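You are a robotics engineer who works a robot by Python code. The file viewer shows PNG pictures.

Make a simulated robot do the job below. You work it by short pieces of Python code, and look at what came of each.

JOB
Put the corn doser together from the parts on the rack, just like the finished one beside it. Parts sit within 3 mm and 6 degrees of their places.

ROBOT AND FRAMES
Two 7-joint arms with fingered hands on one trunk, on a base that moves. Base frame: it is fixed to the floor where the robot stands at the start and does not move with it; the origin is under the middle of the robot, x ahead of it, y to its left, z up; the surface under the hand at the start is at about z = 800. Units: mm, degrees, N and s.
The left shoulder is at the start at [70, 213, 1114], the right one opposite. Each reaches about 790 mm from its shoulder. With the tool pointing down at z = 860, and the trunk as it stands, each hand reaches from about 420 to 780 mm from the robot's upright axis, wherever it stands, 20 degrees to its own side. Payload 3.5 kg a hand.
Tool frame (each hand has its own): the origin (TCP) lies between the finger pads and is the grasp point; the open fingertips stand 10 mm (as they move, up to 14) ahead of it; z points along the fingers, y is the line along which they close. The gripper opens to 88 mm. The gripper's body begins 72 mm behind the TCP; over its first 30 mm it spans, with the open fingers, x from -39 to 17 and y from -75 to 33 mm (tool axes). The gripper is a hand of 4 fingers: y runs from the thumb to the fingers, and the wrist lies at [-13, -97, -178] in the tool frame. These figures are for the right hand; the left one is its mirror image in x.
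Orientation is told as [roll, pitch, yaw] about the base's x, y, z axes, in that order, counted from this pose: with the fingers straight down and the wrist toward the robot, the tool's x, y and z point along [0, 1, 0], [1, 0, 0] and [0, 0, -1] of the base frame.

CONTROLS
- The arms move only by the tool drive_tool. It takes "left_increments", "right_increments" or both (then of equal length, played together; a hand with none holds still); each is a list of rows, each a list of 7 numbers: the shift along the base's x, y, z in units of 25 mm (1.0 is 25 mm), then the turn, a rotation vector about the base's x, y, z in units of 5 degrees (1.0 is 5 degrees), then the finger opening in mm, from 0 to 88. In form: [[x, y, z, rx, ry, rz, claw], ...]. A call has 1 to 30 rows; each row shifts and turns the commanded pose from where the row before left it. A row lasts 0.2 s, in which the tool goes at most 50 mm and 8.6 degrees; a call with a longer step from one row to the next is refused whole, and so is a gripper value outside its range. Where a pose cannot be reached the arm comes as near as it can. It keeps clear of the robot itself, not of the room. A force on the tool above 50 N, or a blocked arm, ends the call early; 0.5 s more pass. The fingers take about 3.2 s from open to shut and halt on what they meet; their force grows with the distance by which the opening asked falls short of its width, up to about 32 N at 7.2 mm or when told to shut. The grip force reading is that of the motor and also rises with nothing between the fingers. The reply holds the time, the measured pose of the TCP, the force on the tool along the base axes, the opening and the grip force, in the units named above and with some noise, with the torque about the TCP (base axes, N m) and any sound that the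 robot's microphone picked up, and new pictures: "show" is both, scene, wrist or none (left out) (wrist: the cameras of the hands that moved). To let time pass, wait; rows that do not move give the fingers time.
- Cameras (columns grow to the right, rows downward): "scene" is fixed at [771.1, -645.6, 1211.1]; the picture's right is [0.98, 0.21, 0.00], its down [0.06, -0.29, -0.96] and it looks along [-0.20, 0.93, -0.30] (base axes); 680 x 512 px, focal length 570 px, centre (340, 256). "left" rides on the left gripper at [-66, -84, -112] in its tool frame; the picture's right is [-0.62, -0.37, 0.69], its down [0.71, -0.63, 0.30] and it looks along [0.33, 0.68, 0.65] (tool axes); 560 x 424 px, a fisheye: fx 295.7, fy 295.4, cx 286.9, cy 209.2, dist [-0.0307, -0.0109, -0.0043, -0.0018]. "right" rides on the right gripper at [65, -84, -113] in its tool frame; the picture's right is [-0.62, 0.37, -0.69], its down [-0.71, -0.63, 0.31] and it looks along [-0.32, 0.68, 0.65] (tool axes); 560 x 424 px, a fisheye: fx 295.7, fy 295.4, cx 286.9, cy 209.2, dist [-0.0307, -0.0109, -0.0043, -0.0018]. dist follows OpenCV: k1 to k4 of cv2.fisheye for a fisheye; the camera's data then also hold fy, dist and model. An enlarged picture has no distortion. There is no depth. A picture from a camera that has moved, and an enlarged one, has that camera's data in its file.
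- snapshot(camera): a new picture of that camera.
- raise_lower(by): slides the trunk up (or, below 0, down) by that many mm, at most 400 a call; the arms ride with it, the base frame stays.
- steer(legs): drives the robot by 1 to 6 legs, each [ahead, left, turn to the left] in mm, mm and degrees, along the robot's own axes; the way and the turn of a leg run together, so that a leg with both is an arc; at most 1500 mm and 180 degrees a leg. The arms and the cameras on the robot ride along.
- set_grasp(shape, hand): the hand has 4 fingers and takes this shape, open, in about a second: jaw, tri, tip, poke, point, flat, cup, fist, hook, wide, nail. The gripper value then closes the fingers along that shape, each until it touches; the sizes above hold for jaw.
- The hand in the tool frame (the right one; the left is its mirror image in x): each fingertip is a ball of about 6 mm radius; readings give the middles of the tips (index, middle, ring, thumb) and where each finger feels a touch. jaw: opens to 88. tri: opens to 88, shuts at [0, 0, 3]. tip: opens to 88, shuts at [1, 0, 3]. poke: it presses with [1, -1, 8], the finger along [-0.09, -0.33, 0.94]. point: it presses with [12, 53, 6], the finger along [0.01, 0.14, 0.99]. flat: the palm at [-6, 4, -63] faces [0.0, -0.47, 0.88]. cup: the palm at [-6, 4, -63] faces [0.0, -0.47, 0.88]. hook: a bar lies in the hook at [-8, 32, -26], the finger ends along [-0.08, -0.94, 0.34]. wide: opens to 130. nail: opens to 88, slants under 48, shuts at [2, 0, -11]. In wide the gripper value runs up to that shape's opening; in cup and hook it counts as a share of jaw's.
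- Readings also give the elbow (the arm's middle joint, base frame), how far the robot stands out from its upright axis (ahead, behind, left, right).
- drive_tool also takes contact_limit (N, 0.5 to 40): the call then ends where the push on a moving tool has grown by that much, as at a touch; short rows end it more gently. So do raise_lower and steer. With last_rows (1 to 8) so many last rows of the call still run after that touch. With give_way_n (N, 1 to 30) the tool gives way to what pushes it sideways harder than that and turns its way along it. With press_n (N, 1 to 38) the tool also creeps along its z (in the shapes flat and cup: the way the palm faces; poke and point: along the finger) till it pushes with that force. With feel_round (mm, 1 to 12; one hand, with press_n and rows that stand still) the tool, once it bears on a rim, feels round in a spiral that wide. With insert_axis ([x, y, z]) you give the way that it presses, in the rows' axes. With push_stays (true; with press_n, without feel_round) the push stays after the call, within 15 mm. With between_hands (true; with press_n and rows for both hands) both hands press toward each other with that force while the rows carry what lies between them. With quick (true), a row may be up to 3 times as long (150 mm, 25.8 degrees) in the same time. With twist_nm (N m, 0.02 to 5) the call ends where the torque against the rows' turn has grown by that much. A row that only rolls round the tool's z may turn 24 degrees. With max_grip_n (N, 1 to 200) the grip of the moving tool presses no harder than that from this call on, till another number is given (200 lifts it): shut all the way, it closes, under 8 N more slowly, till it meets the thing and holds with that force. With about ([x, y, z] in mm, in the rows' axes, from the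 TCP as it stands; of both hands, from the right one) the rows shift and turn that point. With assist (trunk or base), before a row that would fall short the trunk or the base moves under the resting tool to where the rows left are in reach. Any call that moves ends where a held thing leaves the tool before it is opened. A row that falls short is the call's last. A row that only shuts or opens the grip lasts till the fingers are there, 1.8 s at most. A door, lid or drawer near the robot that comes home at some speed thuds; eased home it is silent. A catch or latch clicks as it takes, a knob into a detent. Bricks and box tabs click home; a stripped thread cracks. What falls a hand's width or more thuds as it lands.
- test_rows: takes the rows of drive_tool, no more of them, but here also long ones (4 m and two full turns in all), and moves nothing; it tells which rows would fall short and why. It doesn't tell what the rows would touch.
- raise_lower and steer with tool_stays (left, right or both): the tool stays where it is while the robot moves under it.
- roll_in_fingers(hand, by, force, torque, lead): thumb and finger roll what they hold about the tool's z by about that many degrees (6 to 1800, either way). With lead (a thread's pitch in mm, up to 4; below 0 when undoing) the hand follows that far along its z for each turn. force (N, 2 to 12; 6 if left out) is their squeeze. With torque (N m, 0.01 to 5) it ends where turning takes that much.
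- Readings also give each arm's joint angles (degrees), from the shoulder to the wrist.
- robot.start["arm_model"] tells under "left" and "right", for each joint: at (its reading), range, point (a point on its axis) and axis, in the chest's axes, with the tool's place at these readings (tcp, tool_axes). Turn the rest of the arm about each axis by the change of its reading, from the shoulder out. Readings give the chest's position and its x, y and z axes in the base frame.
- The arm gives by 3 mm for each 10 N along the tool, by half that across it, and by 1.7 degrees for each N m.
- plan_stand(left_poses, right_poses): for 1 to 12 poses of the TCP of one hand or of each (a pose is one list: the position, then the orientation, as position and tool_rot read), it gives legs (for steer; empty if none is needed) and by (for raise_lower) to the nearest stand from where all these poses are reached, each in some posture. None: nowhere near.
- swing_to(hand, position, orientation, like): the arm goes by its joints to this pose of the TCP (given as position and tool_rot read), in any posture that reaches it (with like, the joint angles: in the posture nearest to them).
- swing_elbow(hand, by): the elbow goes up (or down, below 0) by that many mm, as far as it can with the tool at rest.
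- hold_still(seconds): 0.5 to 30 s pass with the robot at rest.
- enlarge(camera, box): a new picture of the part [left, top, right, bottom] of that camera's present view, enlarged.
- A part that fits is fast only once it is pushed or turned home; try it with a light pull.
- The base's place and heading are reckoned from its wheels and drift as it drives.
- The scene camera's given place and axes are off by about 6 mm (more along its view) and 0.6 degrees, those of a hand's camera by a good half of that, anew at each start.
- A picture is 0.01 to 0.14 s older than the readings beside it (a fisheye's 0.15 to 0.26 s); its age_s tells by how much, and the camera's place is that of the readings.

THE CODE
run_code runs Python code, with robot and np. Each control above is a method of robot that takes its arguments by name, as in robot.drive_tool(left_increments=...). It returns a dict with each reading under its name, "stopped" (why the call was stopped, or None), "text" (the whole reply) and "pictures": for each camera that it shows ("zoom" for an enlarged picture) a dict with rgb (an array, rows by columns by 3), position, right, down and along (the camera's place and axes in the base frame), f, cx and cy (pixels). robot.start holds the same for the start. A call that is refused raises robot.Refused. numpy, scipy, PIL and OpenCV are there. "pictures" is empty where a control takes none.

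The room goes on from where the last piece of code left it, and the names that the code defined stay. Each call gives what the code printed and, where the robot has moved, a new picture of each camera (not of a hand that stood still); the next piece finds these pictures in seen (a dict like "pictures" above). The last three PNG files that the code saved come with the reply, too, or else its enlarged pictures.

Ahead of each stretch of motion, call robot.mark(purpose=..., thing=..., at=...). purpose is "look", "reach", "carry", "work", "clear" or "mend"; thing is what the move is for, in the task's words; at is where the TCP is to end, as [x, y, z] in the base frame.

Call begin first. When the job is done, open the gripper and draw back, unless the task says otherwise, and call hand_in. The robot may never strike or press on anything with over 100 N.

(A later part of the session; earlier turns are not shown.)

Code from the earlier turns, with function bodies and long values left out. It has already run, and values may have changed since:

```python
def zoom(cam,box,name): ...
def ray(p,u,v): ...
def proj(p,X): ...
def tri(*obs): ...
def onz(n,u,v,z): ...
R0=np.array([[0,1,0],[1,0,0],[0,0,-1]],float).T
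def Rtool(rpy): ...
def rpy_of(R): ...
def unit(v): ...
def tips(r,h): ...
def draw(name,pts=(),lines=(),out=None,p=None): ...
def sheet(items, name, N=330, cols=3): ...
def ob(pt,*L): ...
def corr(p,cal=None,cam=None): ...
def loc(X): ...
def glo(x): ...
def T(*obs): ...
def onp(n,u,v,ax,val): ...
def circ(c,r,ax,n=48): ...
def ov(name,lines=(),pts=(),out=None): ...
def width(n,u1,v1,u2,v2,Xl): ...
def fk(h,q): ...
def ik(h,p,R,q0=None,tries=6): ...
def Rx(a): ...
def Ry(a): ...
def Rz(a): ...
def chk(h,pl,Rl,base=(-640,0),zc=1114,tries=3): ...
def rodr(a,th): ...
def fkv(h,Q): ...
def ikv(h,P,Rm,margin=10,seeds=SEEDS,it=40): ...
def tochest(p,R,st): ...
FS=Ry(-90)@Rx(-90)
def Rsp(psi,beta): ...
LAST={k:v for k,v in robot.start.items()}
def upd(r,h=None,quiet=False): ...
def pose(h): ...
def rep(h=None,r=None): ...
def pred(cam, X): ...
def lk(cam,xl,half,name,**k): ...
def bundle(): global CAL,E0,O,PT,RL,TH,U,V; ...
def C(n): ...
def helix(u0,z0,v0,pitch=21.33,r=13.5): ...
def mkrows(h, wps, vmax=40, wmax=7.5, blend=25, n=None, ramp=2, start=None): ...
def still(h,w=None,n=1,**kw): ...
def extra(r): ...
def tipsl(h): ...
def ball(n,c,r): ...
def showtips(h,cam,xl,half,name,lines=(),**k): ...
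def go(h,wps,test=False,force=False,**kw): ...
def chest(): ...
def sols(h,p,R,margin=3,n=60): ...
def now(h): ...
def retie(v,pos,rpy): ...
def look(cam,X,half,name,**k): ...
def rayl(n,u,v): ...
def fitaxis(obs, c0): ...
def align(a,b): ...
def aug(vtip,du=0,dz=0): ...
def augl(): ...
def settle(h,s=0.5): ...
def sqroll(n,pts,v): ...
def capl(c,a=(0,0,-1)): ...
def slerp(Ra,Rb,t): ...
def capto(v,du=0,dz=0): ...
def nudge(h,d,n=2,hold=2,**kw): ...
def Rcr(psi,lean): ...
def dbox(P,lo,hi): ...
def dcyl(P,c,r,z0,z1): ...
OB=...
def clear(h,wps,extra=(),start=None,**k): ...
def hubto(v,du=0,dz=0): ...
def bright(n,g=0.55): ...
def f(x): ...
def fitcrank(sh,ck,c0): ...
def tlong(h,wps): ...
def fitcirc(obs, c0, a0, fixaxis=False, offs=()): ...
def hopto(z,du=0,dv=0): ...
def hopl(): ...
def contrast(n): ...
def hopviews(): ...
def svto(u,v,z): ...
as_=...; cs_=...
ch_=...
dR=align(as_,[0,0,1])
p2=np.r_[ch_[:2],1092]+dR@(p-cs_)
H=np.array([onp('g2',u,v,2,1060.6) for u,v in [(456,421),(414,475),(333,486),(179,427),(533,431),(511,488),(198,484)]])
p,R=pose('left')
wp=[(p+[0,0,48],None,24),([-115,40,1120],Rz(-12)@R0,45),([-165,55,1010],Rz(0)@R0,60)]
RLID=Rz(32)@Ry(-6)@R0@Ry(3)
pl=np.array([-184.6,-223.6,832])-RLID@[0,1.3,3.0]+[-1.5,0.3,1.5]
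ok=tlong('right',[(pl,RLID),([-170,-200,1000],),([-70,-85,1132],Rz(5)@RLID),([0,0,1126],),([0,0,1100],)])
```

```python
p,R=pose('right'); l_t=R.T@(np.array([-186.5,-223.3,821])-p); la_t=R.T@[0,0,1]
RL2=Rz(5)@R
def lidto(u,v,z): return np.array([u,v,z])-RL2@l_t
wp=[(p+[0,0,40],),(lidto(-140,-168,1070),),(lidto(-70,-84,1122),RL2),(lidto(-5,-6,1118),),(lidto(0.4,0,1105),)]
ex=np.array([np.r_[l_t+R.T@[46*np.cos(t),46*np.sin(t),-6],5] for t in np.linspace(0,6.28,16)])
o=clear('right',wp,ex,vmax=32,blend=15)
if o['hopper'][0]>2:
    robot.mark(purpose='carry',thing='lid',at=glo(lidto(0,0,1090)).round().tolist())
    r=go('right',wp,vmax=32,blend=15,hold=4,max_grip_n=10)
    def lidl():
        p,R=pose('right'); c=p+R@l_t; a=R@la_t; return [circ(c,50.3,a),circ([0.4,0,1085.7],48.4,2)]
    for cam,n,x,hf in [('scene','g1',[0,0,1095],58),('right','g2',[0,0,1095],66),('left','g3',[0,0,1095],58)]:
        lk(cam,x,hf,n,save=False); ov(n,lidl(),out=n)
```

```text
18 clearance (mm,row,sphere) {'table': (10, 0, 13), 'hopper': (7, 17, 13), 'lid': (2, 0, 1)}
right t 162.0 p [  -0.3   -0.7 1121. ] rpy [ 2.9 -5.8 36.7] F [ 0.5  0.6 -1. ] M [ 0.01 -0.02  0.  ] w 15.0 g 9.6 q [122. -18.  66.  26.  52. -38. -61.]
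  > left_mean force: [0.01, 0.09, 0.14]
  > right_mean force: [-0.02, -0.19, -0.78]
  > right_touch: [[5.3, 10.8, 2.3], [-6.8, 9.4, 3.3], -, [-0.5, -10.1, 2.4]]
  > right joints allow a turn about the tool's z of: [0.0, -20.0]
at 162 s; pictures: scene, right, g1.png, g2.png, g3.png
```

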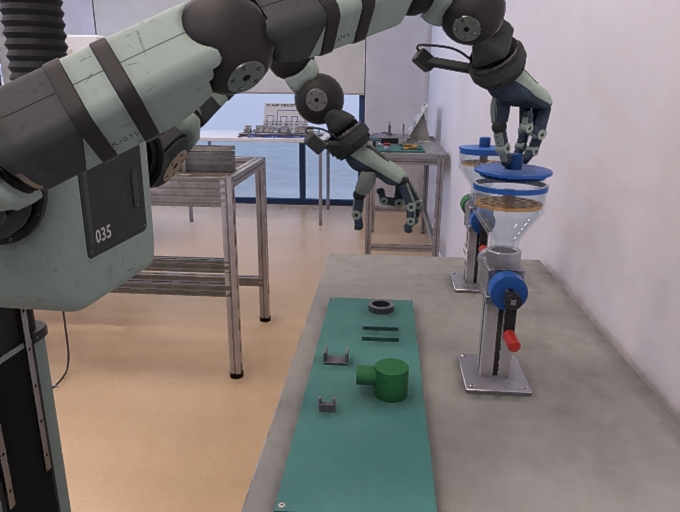

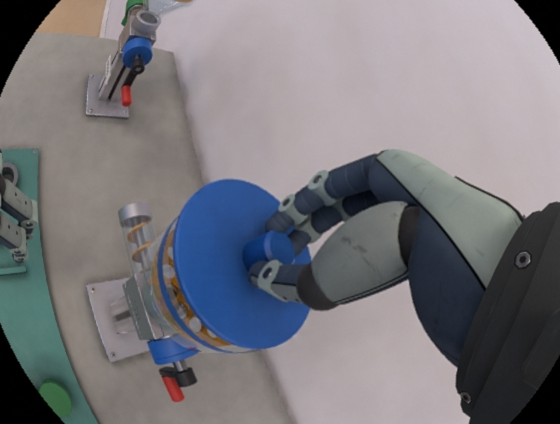

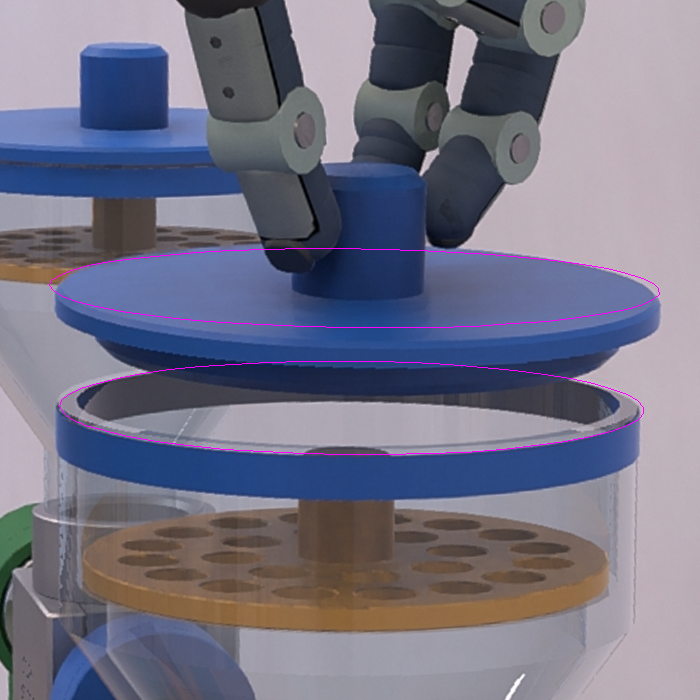

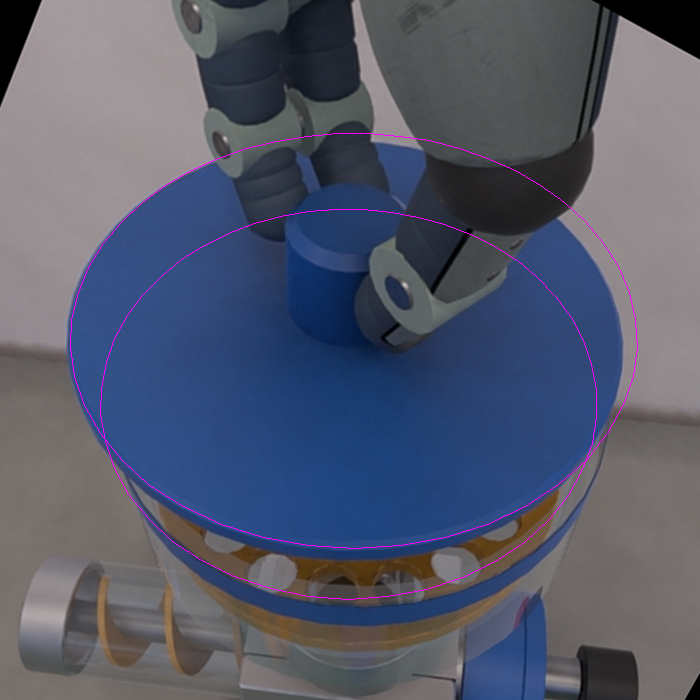

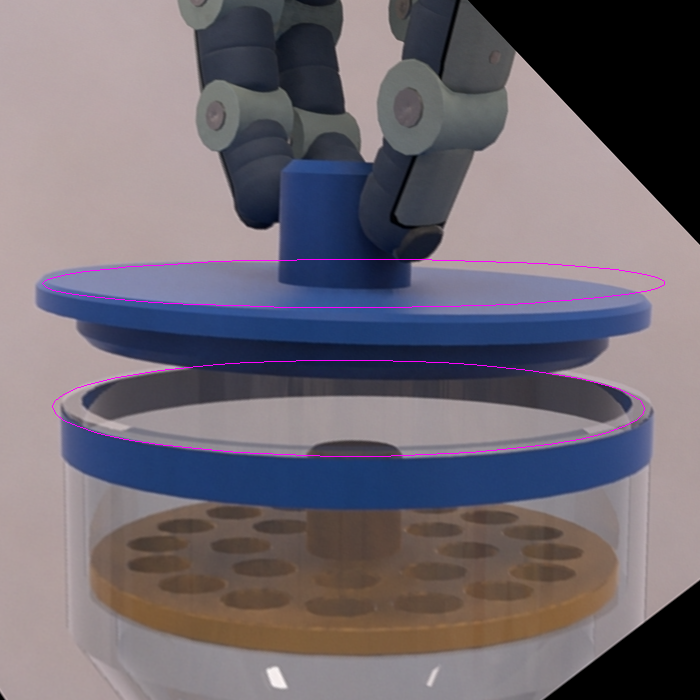

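```python
p,R=pose('right'); c=p+R@l_t; dR=Rx(-2); p2=c+[-2.0,-2.2,-4]+dR@(p-c)
r=go('right',[(p2,dR@R),(p2+[0,0,-18],)],vmax=2.5,wmax=1.2,blend=0,ramp=0,contact_limit=7)
settle('right')
for cam,n,x,hf in [('scene','g1',[0,0,1085],58),('left','g3',[0,0,1085],58)]:
    lk(cam,x,hf,n)
```

```text
right t 164.5 p [  -2.1   -2.7 1105.9] rpy [ 1.6 -5.1 37.2] F [0.  0.  0.2] M [-0.02  0.03  0.04] w 14.9 g 9.7 q [123. -14.  64.  37.  47. -34. -56.]
STOPPED stopped in row 10 (right hand): the force on the tool changed by as much as was asked; the commanded pose now lies on the row's line, as far along as the tool got
  > right_touch: [[5.1, 11.3, 2.0], [-6.3, 9.4, 2.6], -, [0.2, -10.4, 2.5]]
  > right joints allow a turn about the tool's z of: [10.0, -30.0]
  > stopped in row 10 (right hand): the force on the tool changed by as much as was asked; the commanded pose now lies on the row's line, as far along as the tool got
right t 165.0 p [  -2.1   -2.6 1105.9] rpy [ 1.6 -5.1 37.2] F [0.2 0.4 2.7] M [0.06 0.01 0.01] w 14.9 g 9.6 q [123. -14.  64.  37.  47. -34. -56.]
  > left_mean force: [-0.29, 0.24, 0.0]
  > right_mean force: [0.04, -0.02, 1.47]
  > right_touch: [[5.4, 11.3, 2.0], [-5.9, 10.8, 3.3], -, [0.5, -9.4, 2.8]]
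at 165 s; pictures: scene, right, g1.png, g3.png
```

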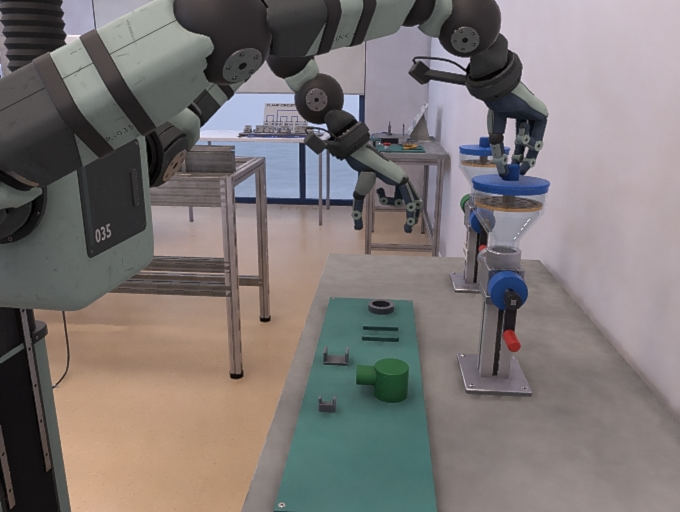

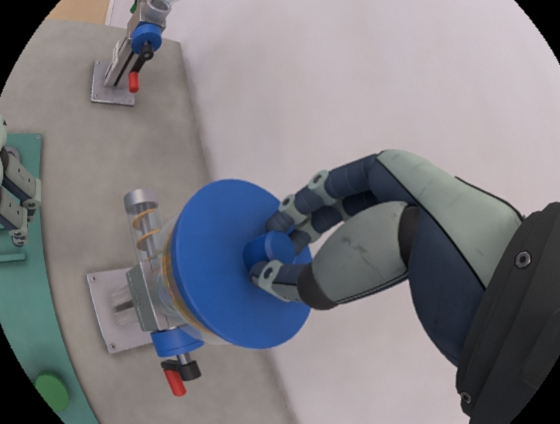

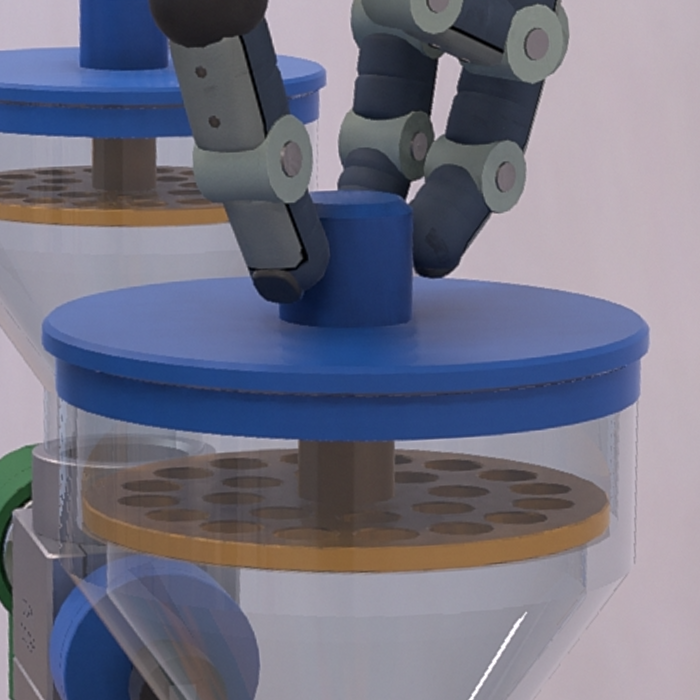

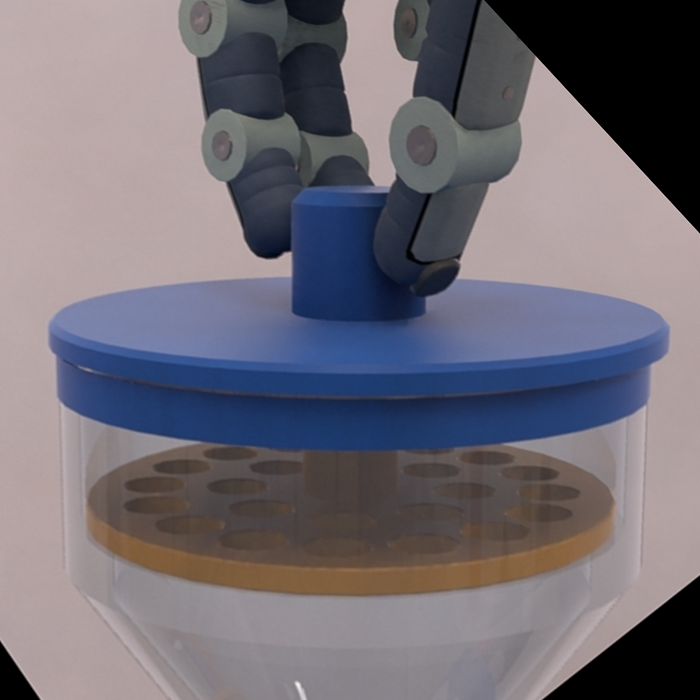

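```python
robot.mark(purpose='work',thing='lid',at=glo(pose('right')[0]).round().tolist())
r=nudge('right',[0.3,0.7,-10],n=5,hold=1,contact_limit=10)
robot.mark(purpose='clear',thing='lid',at=glo([-200,-330,1090]).round().tolist())
r=still('right',36)
p,R=pose('right'); RR_=Rz(35)@Ry(-12)@R0
wp=[(p+[-6,-6,24],None,42),([-80,-95,1135],None,60),([-200,-330,1090],RR_,70)]
o=clear('right',wp,blend=12)
r=go('right',wp,blend=12,hold=2)
lk('scene',[0,0,1055],75,'g1')
lk('left',[-160,-81,835],50,'g2'); lk('scene',[-160,-81,833],45,'g3')
```

```text
right t 166.7 p [  -1.8   -1.9 1105.4] rpy [ 1.5 -5.1 37. ] F [ 0.3 -0.2  4.1] M [-0.01 -0.02 -0.02] w 14.1 g 9.6 q [123. -15.  64.  36.  47. -34. -56.]
STOPPED stopped in row 6 (right hand): the force on the tool changed by as much as was asked; the commanded pose now lies on the row's line, as far along as the tool got
  > right_touch: [[4.9, 10.4, 2.4], [-5.5, 10.1, 3.5], -, [-0.1, -9.9, 2.7]]
  > right joints allow a turn about the tool's z of: [10.0, -30.0]
  > stopped in row 6 (right hand): the force on the tool changed by as much as was asked; the commanded pose now lies on the row's line, as far along as the tool got
right t 168.7 p [  -0.4   -1.2 1106.7] rpy [ 1.5 -5.2 37.1] F [-0.2 -0.1  1.1] M [-0.02  0.02  0.  ] w 33.8 g 0.1 q [123. -15.  64.  36.  47. -34. -56.]
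  > left_mean force: [0.14, -0.11, -0.05]
  > right_mean force: [0.31, 0.12, 0.29]
  > right joints allow a turn about the tool's z of: [10.0, -30.0]
13 clearance (mm,row,sphere) {'hopper': (20, 0, 2)}
right t 172.4 p [-201.4 -330.7 1087.6] rpy [  0.2 -12.   34.9] F [-0.  -0.1  1.5] M [0.   0.01 0.01] w 72.1 g 0.2 q [139.  72.  77. 125.  60. -15. -62.]
  > left_mean force: [0.01, 0.11, 0.0]
  > right_mean force: [0.06, -0.13, 0.01]
  > right joints allow a turn about the tool's z of: [190.0, -170.0]
at 172 s; pictures: scene, right, g1.png, g2.png, g3.png
```

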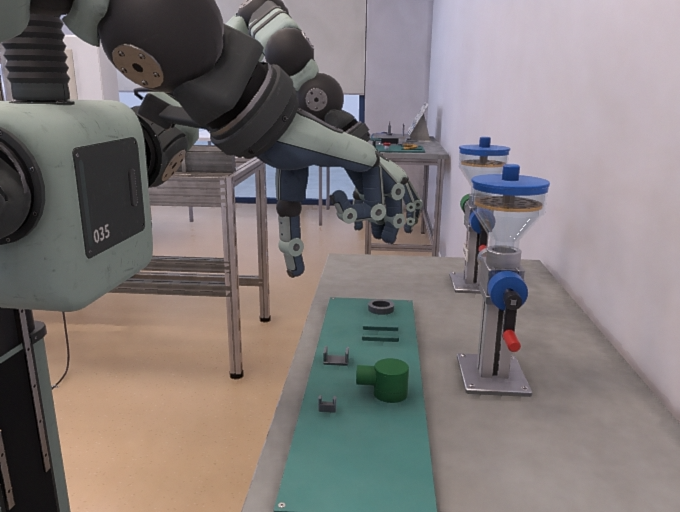

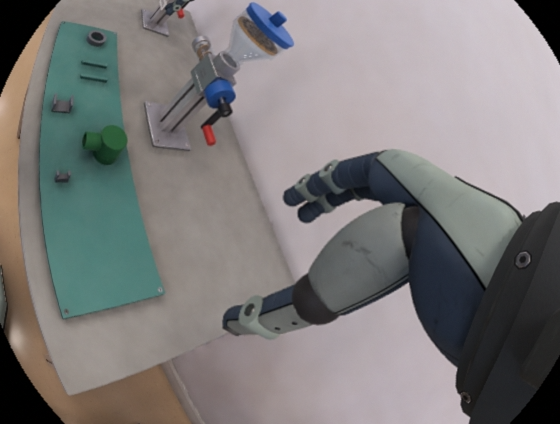

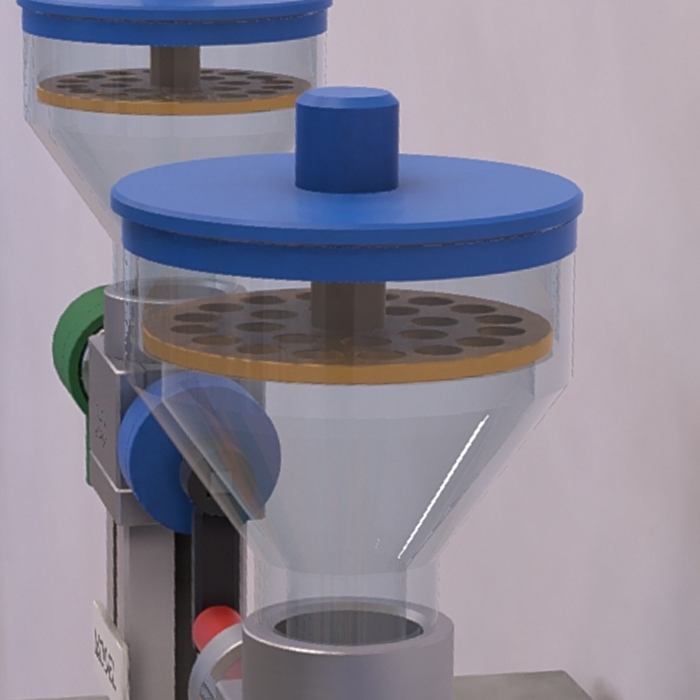

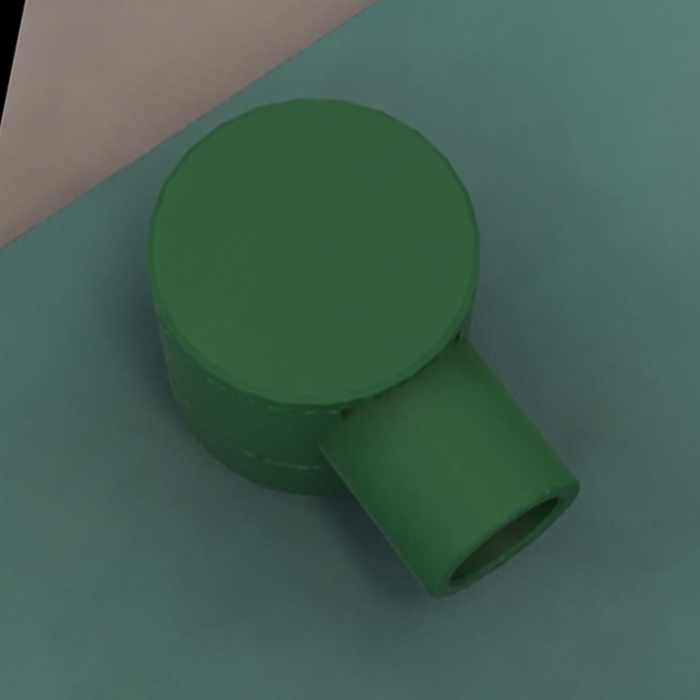

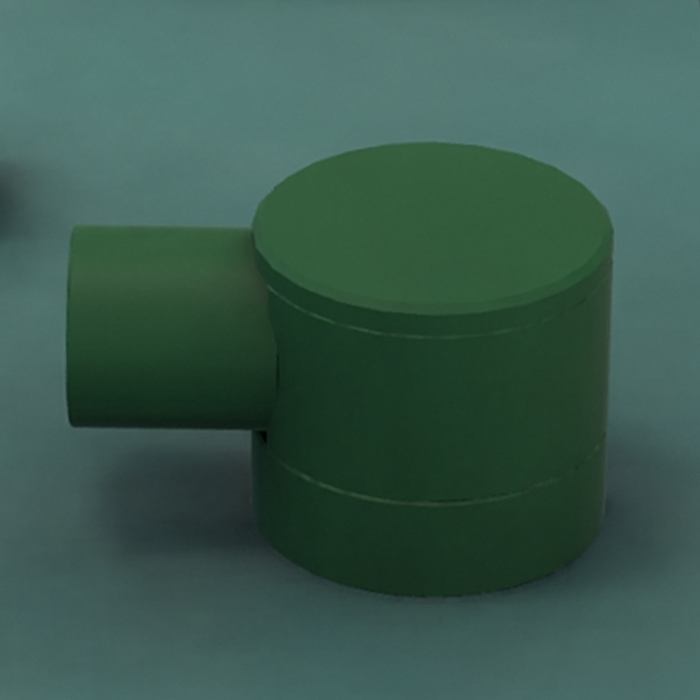

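```python
t1=onp('g2',314,251,2,850); t2=onp('g3',432,224,2,850.2); o1=onp('g2',507,541,2,836); print(t1,t2,o1,np.degrees(np.arctan2(*(o1-t1)[[1,0]])))
spc=np.array([-149.8,-81.1,835])
OB['hopper']=lambda P:np.minimum(dcyl(P,[0,0],50.5,1045,1110),dcyl(P,[0,0],35,994,1045)); OB.pop('lid',0); OB.pop('sieve',0)
for psi,b in [(60,0),(65,0),(70,0),(65,-5),(70,-5),(75,-5)]:
    Rs=Rsp(psi,b); Rf=FS@Rs; print('spout',psi,b,end=' ')
    tlong('left',[([-150,-81,890],Rs),([-150,-81,838],),([-150,-70,890],),([-130,100,950],slerp(Rs,Rf,0.6)),([-10,160,950],Rf),([0,145,950],),([0,110,950],)])
```

```text
[-149.8  -80.1  850. ] [-149.7  -78.8  850.2] [-195.8  -79.   836. ] 178.63014460338147
spout 60 0 every row is in reach
spout 65 0 every row is in reach
spout 70 0 left hand would fall short: row 1 (row 1: the arm would meet the robot's body; short by 8.0 mm and 3.0 degrees; another posture of the arm reaches the last pose; with assist the robot looks for a place from which the rows are in reach)
spout 65 -5 left hand would fall short: row 5 (row 5: the arm can't take that pose from this posture; short by 7.0 mm and 2.0 degrees; another posture of the arm reaches the last pose; with assist the robot looks for a place from which the rows are in reach)
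spout 70 -5 every row is in reach
spout 75 -5 every row is in reach
at 172 s; pictures: scene
```

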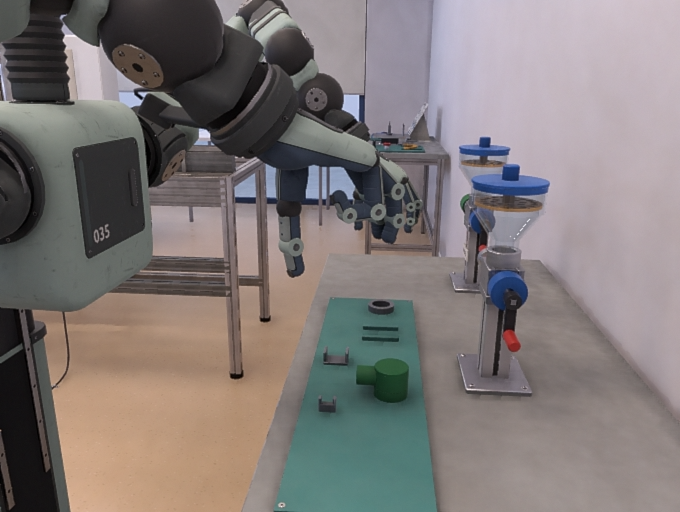

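```python
spc=np.array([-149.8,-80.3,835]); RSP=Rsp(62,-3); psp=spc-RSP@[-0.5,0.5,2.7]
Rf=FS@RSP
ok=tlong('left',[([-150,-81,890],RSP),(psp,),([-150,-70,890],),([-130,100,950],slerp(RSP,Rf,0.6)),([-10,160,950],Rf),([0,110,950],)])
wp=[(psp+[0,8,65],RSP,62),(psp+[0,0,28],)]
o=clear('left',wp,blend=15)
if ok:
    robot.mark(purpose='reach',thing='spout',at=glo(psp).round().tolist())
    r=go('left',wp,blend=15,hold=3)
    L=[circ([-149.8,-80.3,850],23,2),circ([-195.6,-79.6,836],13,0)]
    showtips('left','left',spc+[0,0,15],55,'g2',L); showtips('left','scene',spc+[0,0,15],60,'g1',L)
```

```text
left hand would fall short: row 5 (row 5: the arm can't take that pose from this posture; short by 7.0 mm and 2.0 degrees; another posture of the arm reaches the last pose; with assist the robot looks for a place from which the rows are in reach)
12 clearance (mm,row,sphere) {'table': (45, 11, 1), 'spout': (4, 11, 1)}
at 172 s; pictures: scene
```

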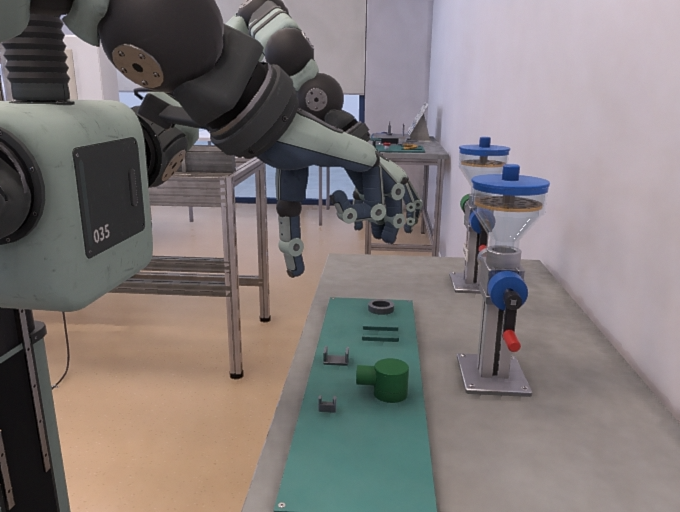

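```python
import io,contextlib
for psi,b in [(60,0),(65,0),(65,-3),(70,-4),(74,-5)]:
    Rs=Rsp(psi,b); Rf=FS@Rs; out=[]
    for via,t in [([-130,100,950],0.6),([-130,100,950],0.8),([-130,100,950],1.0),([-120,60,930],0.7),([-100,130,950],0.85),([-130,110,990],0.7)]:
        with contextlib.redirect_stdout(io.StringIO()):
            out.append(int(tlong('left',[([-150,-75,900],Rs),([-150,-81,838],),([-150,-75,870],),(via,slerp(Rs,Rf,t)),([-10,155,950],Rf),([0,140,950],),([0,108,950],)])))
    print(psi,b,out)
```

```text
60 0 [1, 1, 1, 1, 1, 1]
65 0 [1, 1, 1, 1, 1, 1]
65 -3 [1, 1, 1, 1, 1, 1]
70 -4 [1, 1, 1, 1, 1, 1]
74 -5 [1, 1, 1, 1, 1, 1]
at 172 s; pictures: scene
```

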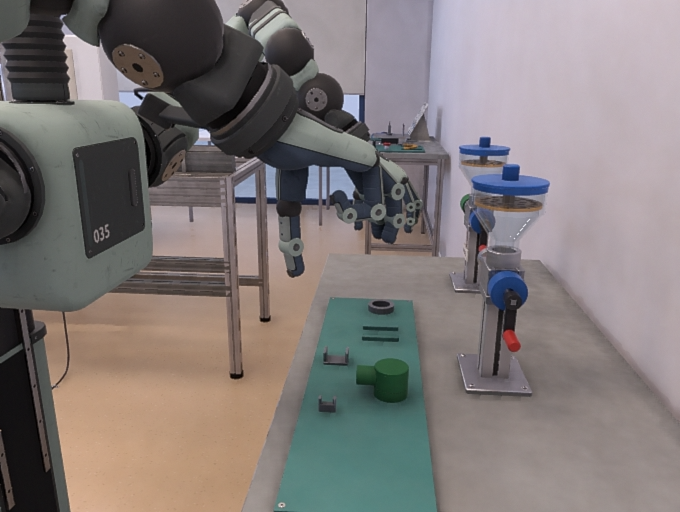

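```python
RSP=Rsp(66,-3); psp=spc-RSP@[-0.5,0.5,2.7]
wp=[(psp+[0,8,65],RSP,62),(psp+[0,0,28],)]
robot.mark(purpose='reach',thing='spout',at=glo(psp).round().tolist())
r=go('left',wp,blend=15,hold=3)
L=[circ([-149.8,-80.3,850],23,2),circ([-195.6,-79.6,836],13,0)]
showtips('left','left',spc+[0,0,15],55,'g2',L); showtips('left','scene',spc+[0,0,15],60,'g1',L); showtips('left','right',spc+[0,0,15],60,'g3',L)
```

```text
left t 176.1 p [-149.3  -80.5  866. ] rpy [-2.9 -0.1 66. ] F [-0.3  0.5  0.6] M [ 0.01 -0.    0.  ] w 61.9 g 0.0 q [120. -20.  47.  86.  78. -21.  73.]
  > left_mean force: [0.21, 0.07, 0.11]
  > right_mean force: [0.01, 0.06, -0.18]
  > left joints allow a turn about the tool's z of: [270.0, 0.0]
at 176 s; pictures: scene, left, g2.png, g1.png, g3.png
```

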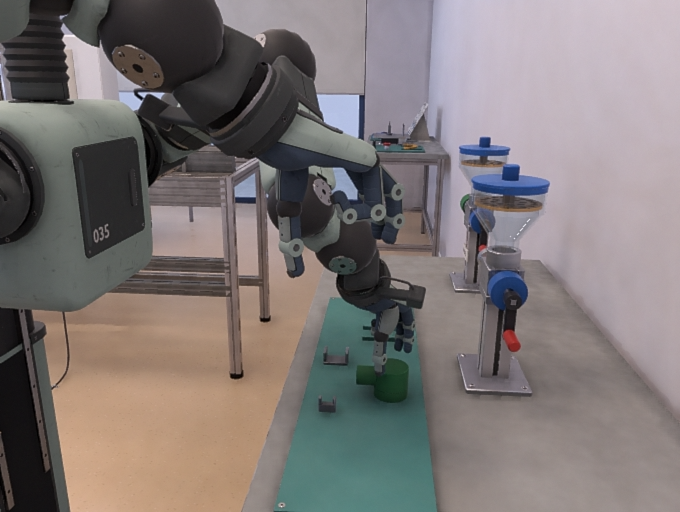

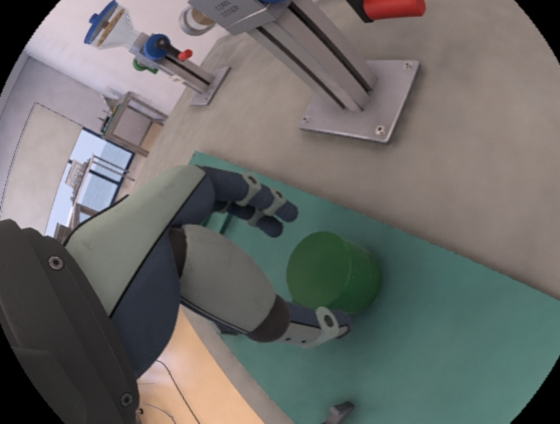

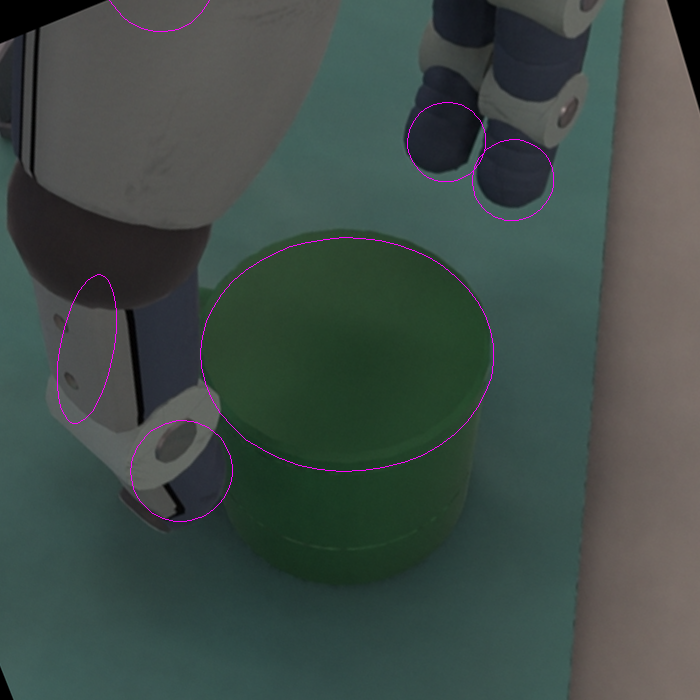

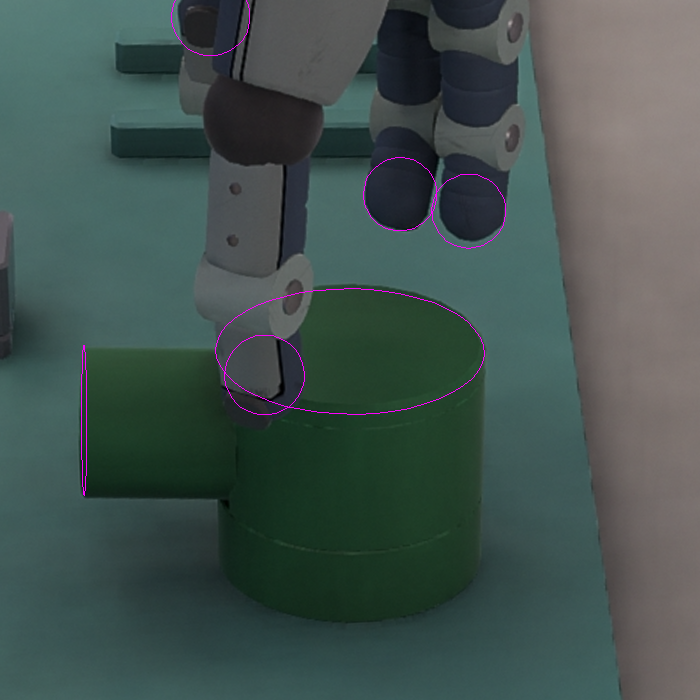

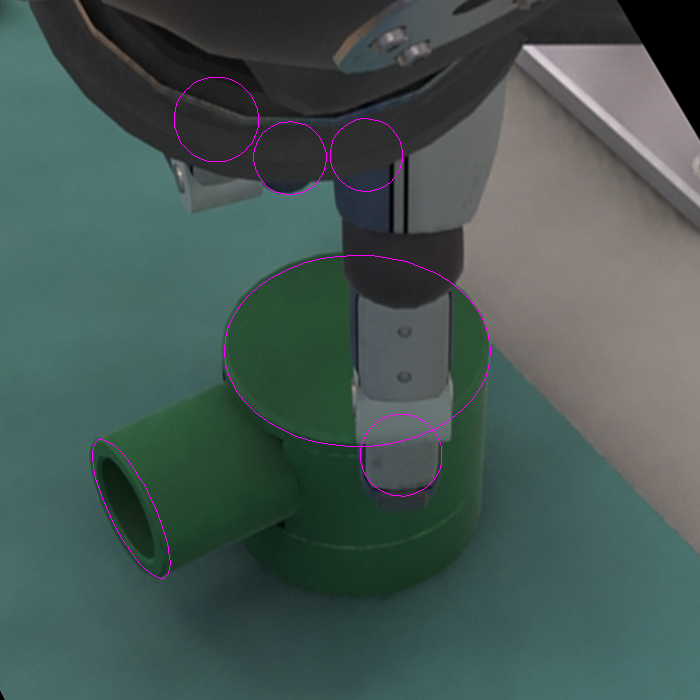

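```python
r=go('left',[(psp+[-0.3,0.5,0.5],RSP,60)],vmax=10,ramp=1,hold=1)
r=still('left',30,n=3,max_grip_n=18)
settle('left')
print(LAST['left_fingertips'])
L=[circ([-149.8,-80.3,851],22.5,2),circ([-195.6,-79.6,836],13,0)]
showtips('left','left',spc+[0,0,5],50,'g2',L); showtips('left','scene',spc+[-10,0,5],55,'g1',L); showtips('left','right',spc+[-10,0,5],55,'g3',L)
```

```text
left t 177.3 p [-152.9  -79.9  836.9] rpy [-2.9 -0.1 66. ] F [-0.5  0.5  0.1] M [-0.01  0.03 -0.02] w 60.7 g 0.0 q [116. -21.  45.  86.  76. -19.  75.]
  > left joints allow a turn about the tool's z of: [270.0, 0.0]
left t 179.1 p [-153.1  -79.9  836.9] rpy [-2.9 -0.1 66. ] F [-0.6  0.2 -0.1] M [0.   0.   0.02] w 36.3 g 18.3 q [116. -21.  46.  86.  76. -19.  75.]
  > left_mean force: [0.25, 0.0, -0.13]
  > left_touch: [[-6.3, 23.2, 3.6], [6.3, 20.6, 3.2], -, [-1.2, -21.5, 3.1]]
  > right_mean force: [-0.02, -0.08, 0.14]
  > left joints allow a turn about the tool's z of: [270.0, 0.0]
left t 179.6 p [-153.   -79.9  836.9] rpy [-2.9 -0.1 66. ] F [ 0.2 -0.2  0.5] M [ 0.    0.   -0.01] w 36.1 g 18.2 q [116. -21.  45.  86.  76. -19.  75.]
  > left_mean force: [0.19, -0.49, 0.02]
  > left_touch: [[-7.2, 23.0, 3.2], [5.6, 21.0, 3.5], -, [0.3, -21.9, 2.6]]
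  > right_mean force: [0.04, -0.14, -0.05]
[[-7.6, 26.1, 2.9], [8.2, 24.0, 3.7], [20.5, -4.3, -53.7], [0.4, -26.2, 2.3]]
at 180 s; pictures: scene, left, g2.png, g1.png, g3.png
```

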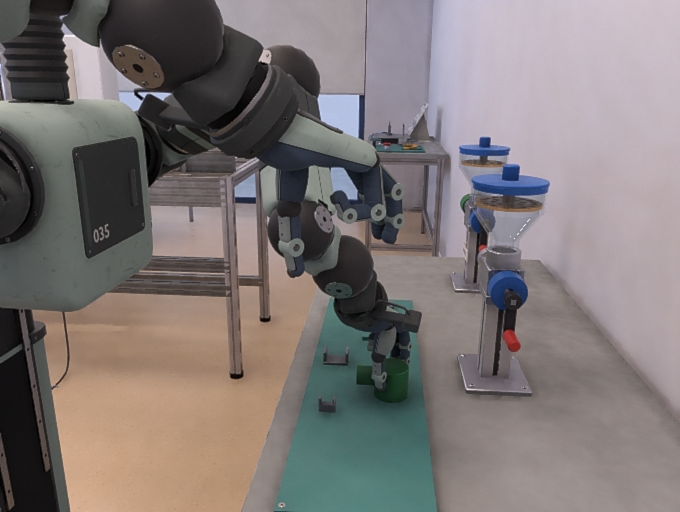

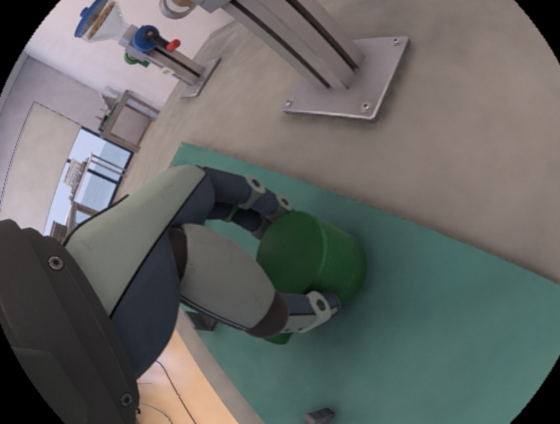

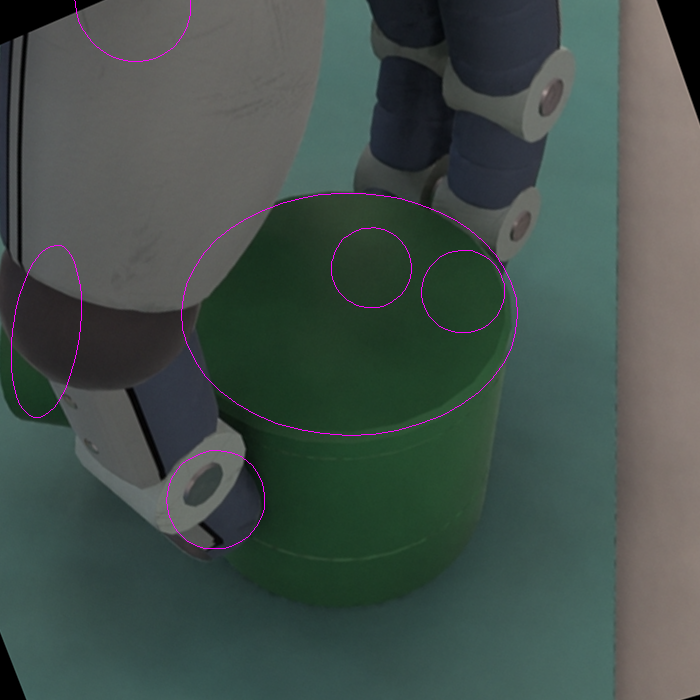

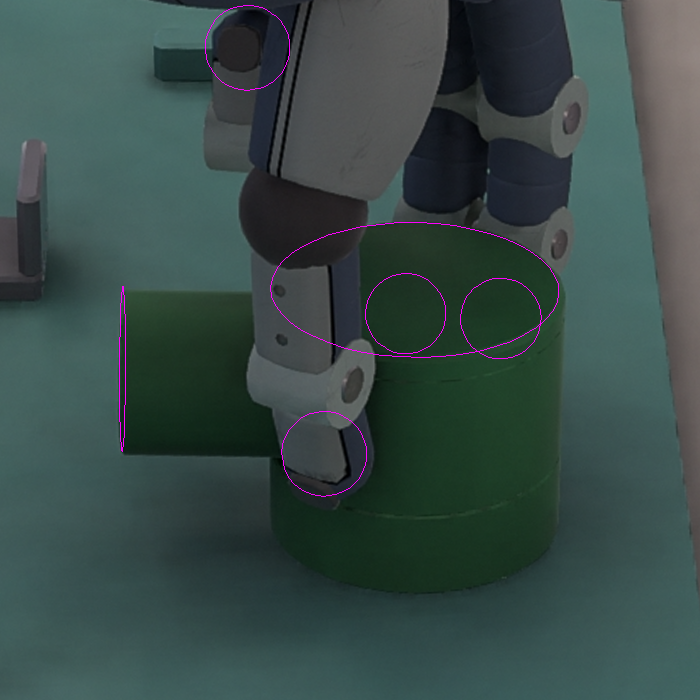

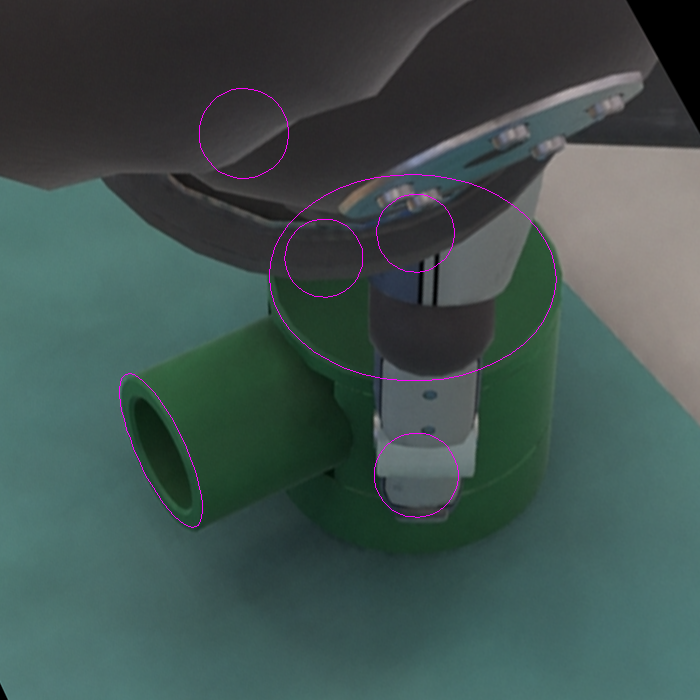

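```python
p,R=pose('left'); sp_t=R.T@(np.array([-150.6,-80.6,809.5])-p); Rsp_t=R.T@Rz(-0.3)
RFS=FS@Rsp_t.T
def spto(v,du=0,dz=0): return np.array([du,v,950.5+dz])-RFS@sp_t
print(spto(108),rpy_of(RFS))
OB.pop('spout',0)
ex=np.array([np.r_[sp_t+Rsp_t@[19*np.cos(t),19*np.sin(t),4],4] for t in np.linspace(0,6.28,12)]+[np.r_[sp_t+Rsp_t@[-40,0,26],16]])
wp=[(p+[0,4,32],),([-135,70,935],slerp(R,RFS,0.65)),(spto(124,-60),slerp(R,RFS,0.95)),(spto(122,-3),RFS),(spto(108),)]
o=clear('left',wp,ex,vmax=30,blend=12)
if all(v[0]>4 or v[1]<2 for v in o.values()) and go('left',wp+[(spto(84),)],test=True,vmax=30,blend=12):
    robot.mark(purpose='carry',thing='spout',at=glo(spto(86)).round().tolist())
    r=go('left',wp,vmax=30,blend=12,hold=4)
    def spl():
        p,R=pose('left'); c=p+R@sp_t; Q=R@Rsp_t; a=Q[:,2]
        return [circ(c,23,a),circ(c+41*a,23,a),circ(c+Q@[-45.8,0,26.5],13,Q[:,0]),circ([0,100,950.6],18,1),circ([0,86,950.6],18,1)]
    for cam,n,x,hf in [('scene','g1',[0,115,945],55),('left','g2',[0,110,948],55),('right','g3',[0,110,945],55)]:
        lk(cam,x,hf,n,save=False); ov(n,spl(),out=n)
```

```text
[  0.698 135.4   948.143] [-92.944 -23.712   0.109]
21 clearance (mm,row,sphere) {'table': (9, 0, 13), 'barrel': (8, 20, 17), 'model': (9, 19, 8)}
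22 every row is in reach
left t 185.5 p [  3.  134.5 949.4] rpy [-93.3 -23.3   0.1] F [ 0.1 -0.5 -1.3] M [ 0.01 -0.04 -0.02] w 36.1 g 17.9 q [ 55.  37.  94.  28. -67. -57.  14.]
  > left_mean force: [0.09, 0.16, -0.52]
  > left_touch: [[-5.7, 23.8, 2.7], [5.6, 21.9, 3.8], -, [-0.4, -21.5, 3.1]]
  > right_mean force: [0.03, 0.03, -0.01]
  > left joints allow a turn about the tool's z of: [20.0, 0.0]
at 185 s; pictures: scene, left, g1.png, g2.png, g3.png
```

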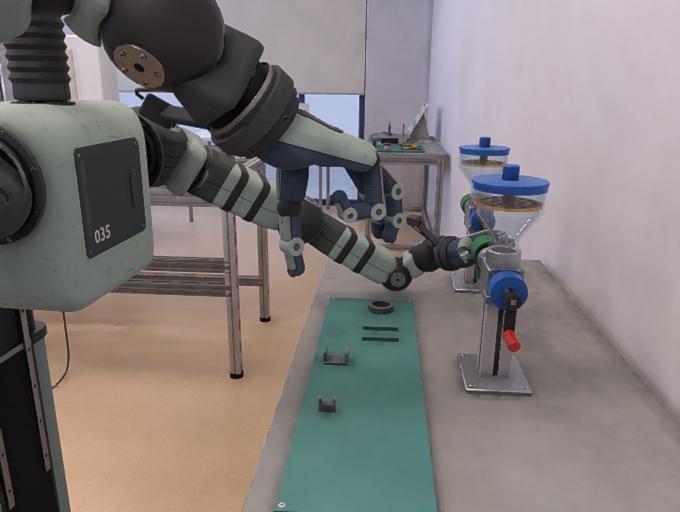

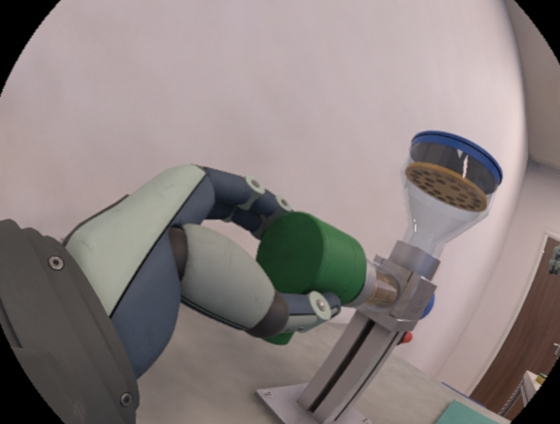

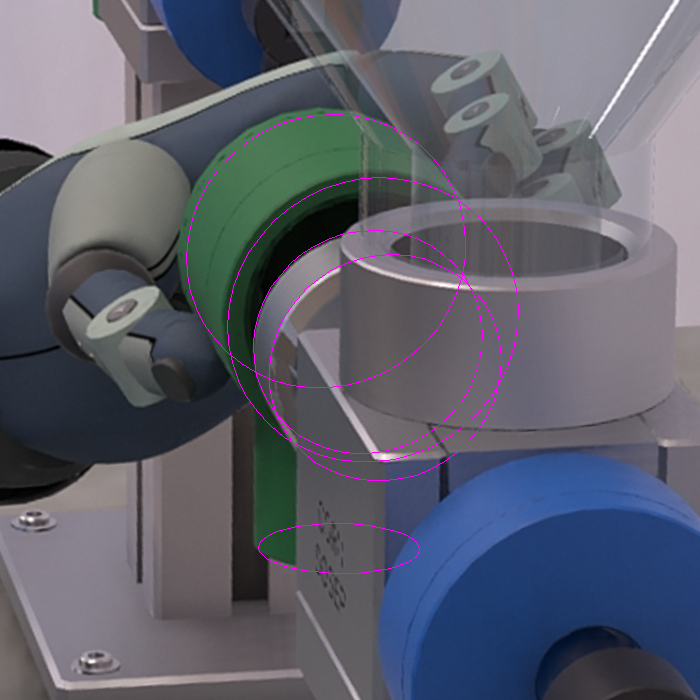

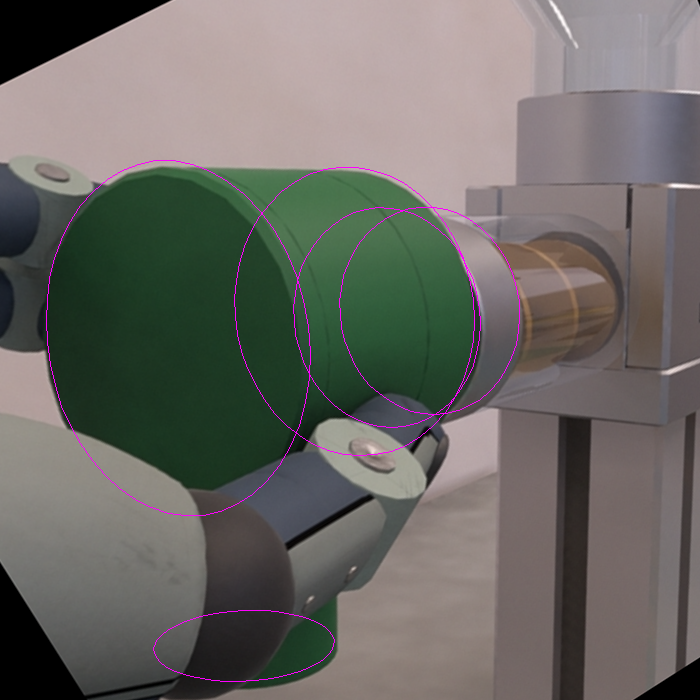

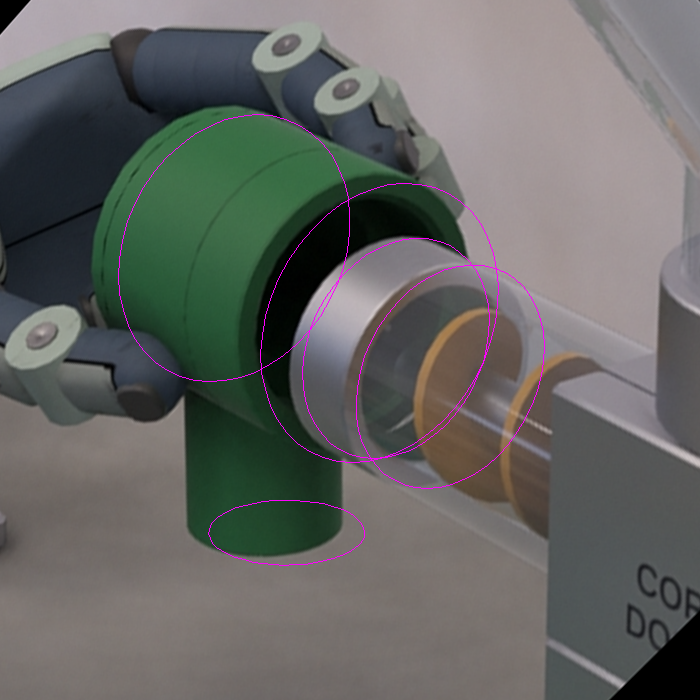

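```python
p,R=pose('left'); dR=FS@(R@Rsp_t).T; c=p+R@sp_t
r=go('left',[(c+[-1.6,-5,-1.4]+dR@(p-c),dR@R)],vmax=3,ramp=0,hold=4)
p,R=pose('left'); print(p+R@sp_t)
ideal=[circ([0,103.5,950.6],23,1),circ([0,144.5,950.6],23,1),circ([0,130,904.8],13,2),circ([0,100,950.6],18,1),circ([0,86,950.6],18,1)]
for cam,n,x,hf in [('scene','g1',[0,115,945],48),('left','g2',[0,110,948],52),('right','g3',[0,112,942],48)]:
    lk(cam,x,hf,n,save=False); ov(n,ideal,out=n)
```

```text
left t 186.7 p [  0.8 130.1 949.5] rpy [-93.3 -23.8  -0. ] F [ 0.2 -0.2  0.4] M [ 0.    0.02 -0.01] w 35.8 g 18.0 q [ 55.  37.  92.  28. -69. -55.  14.]
  > left_mean force: [0.15, -0.34, -0.5]
  > left_touch: [[-6.9, 23.3, 3.1], [6.0, 21.4, 4.1], -, [0.7, -22.5, 1.9]]
  > right_mean force: [-0.16, 0.14, 0.11]
  > left joints allow a turn about the tool's z of: [20.0, 0.0]
[ -0.007 102.684 952.012]
at 187 s; pictures: scene, left, g1.png, g2.png, g3.png
```

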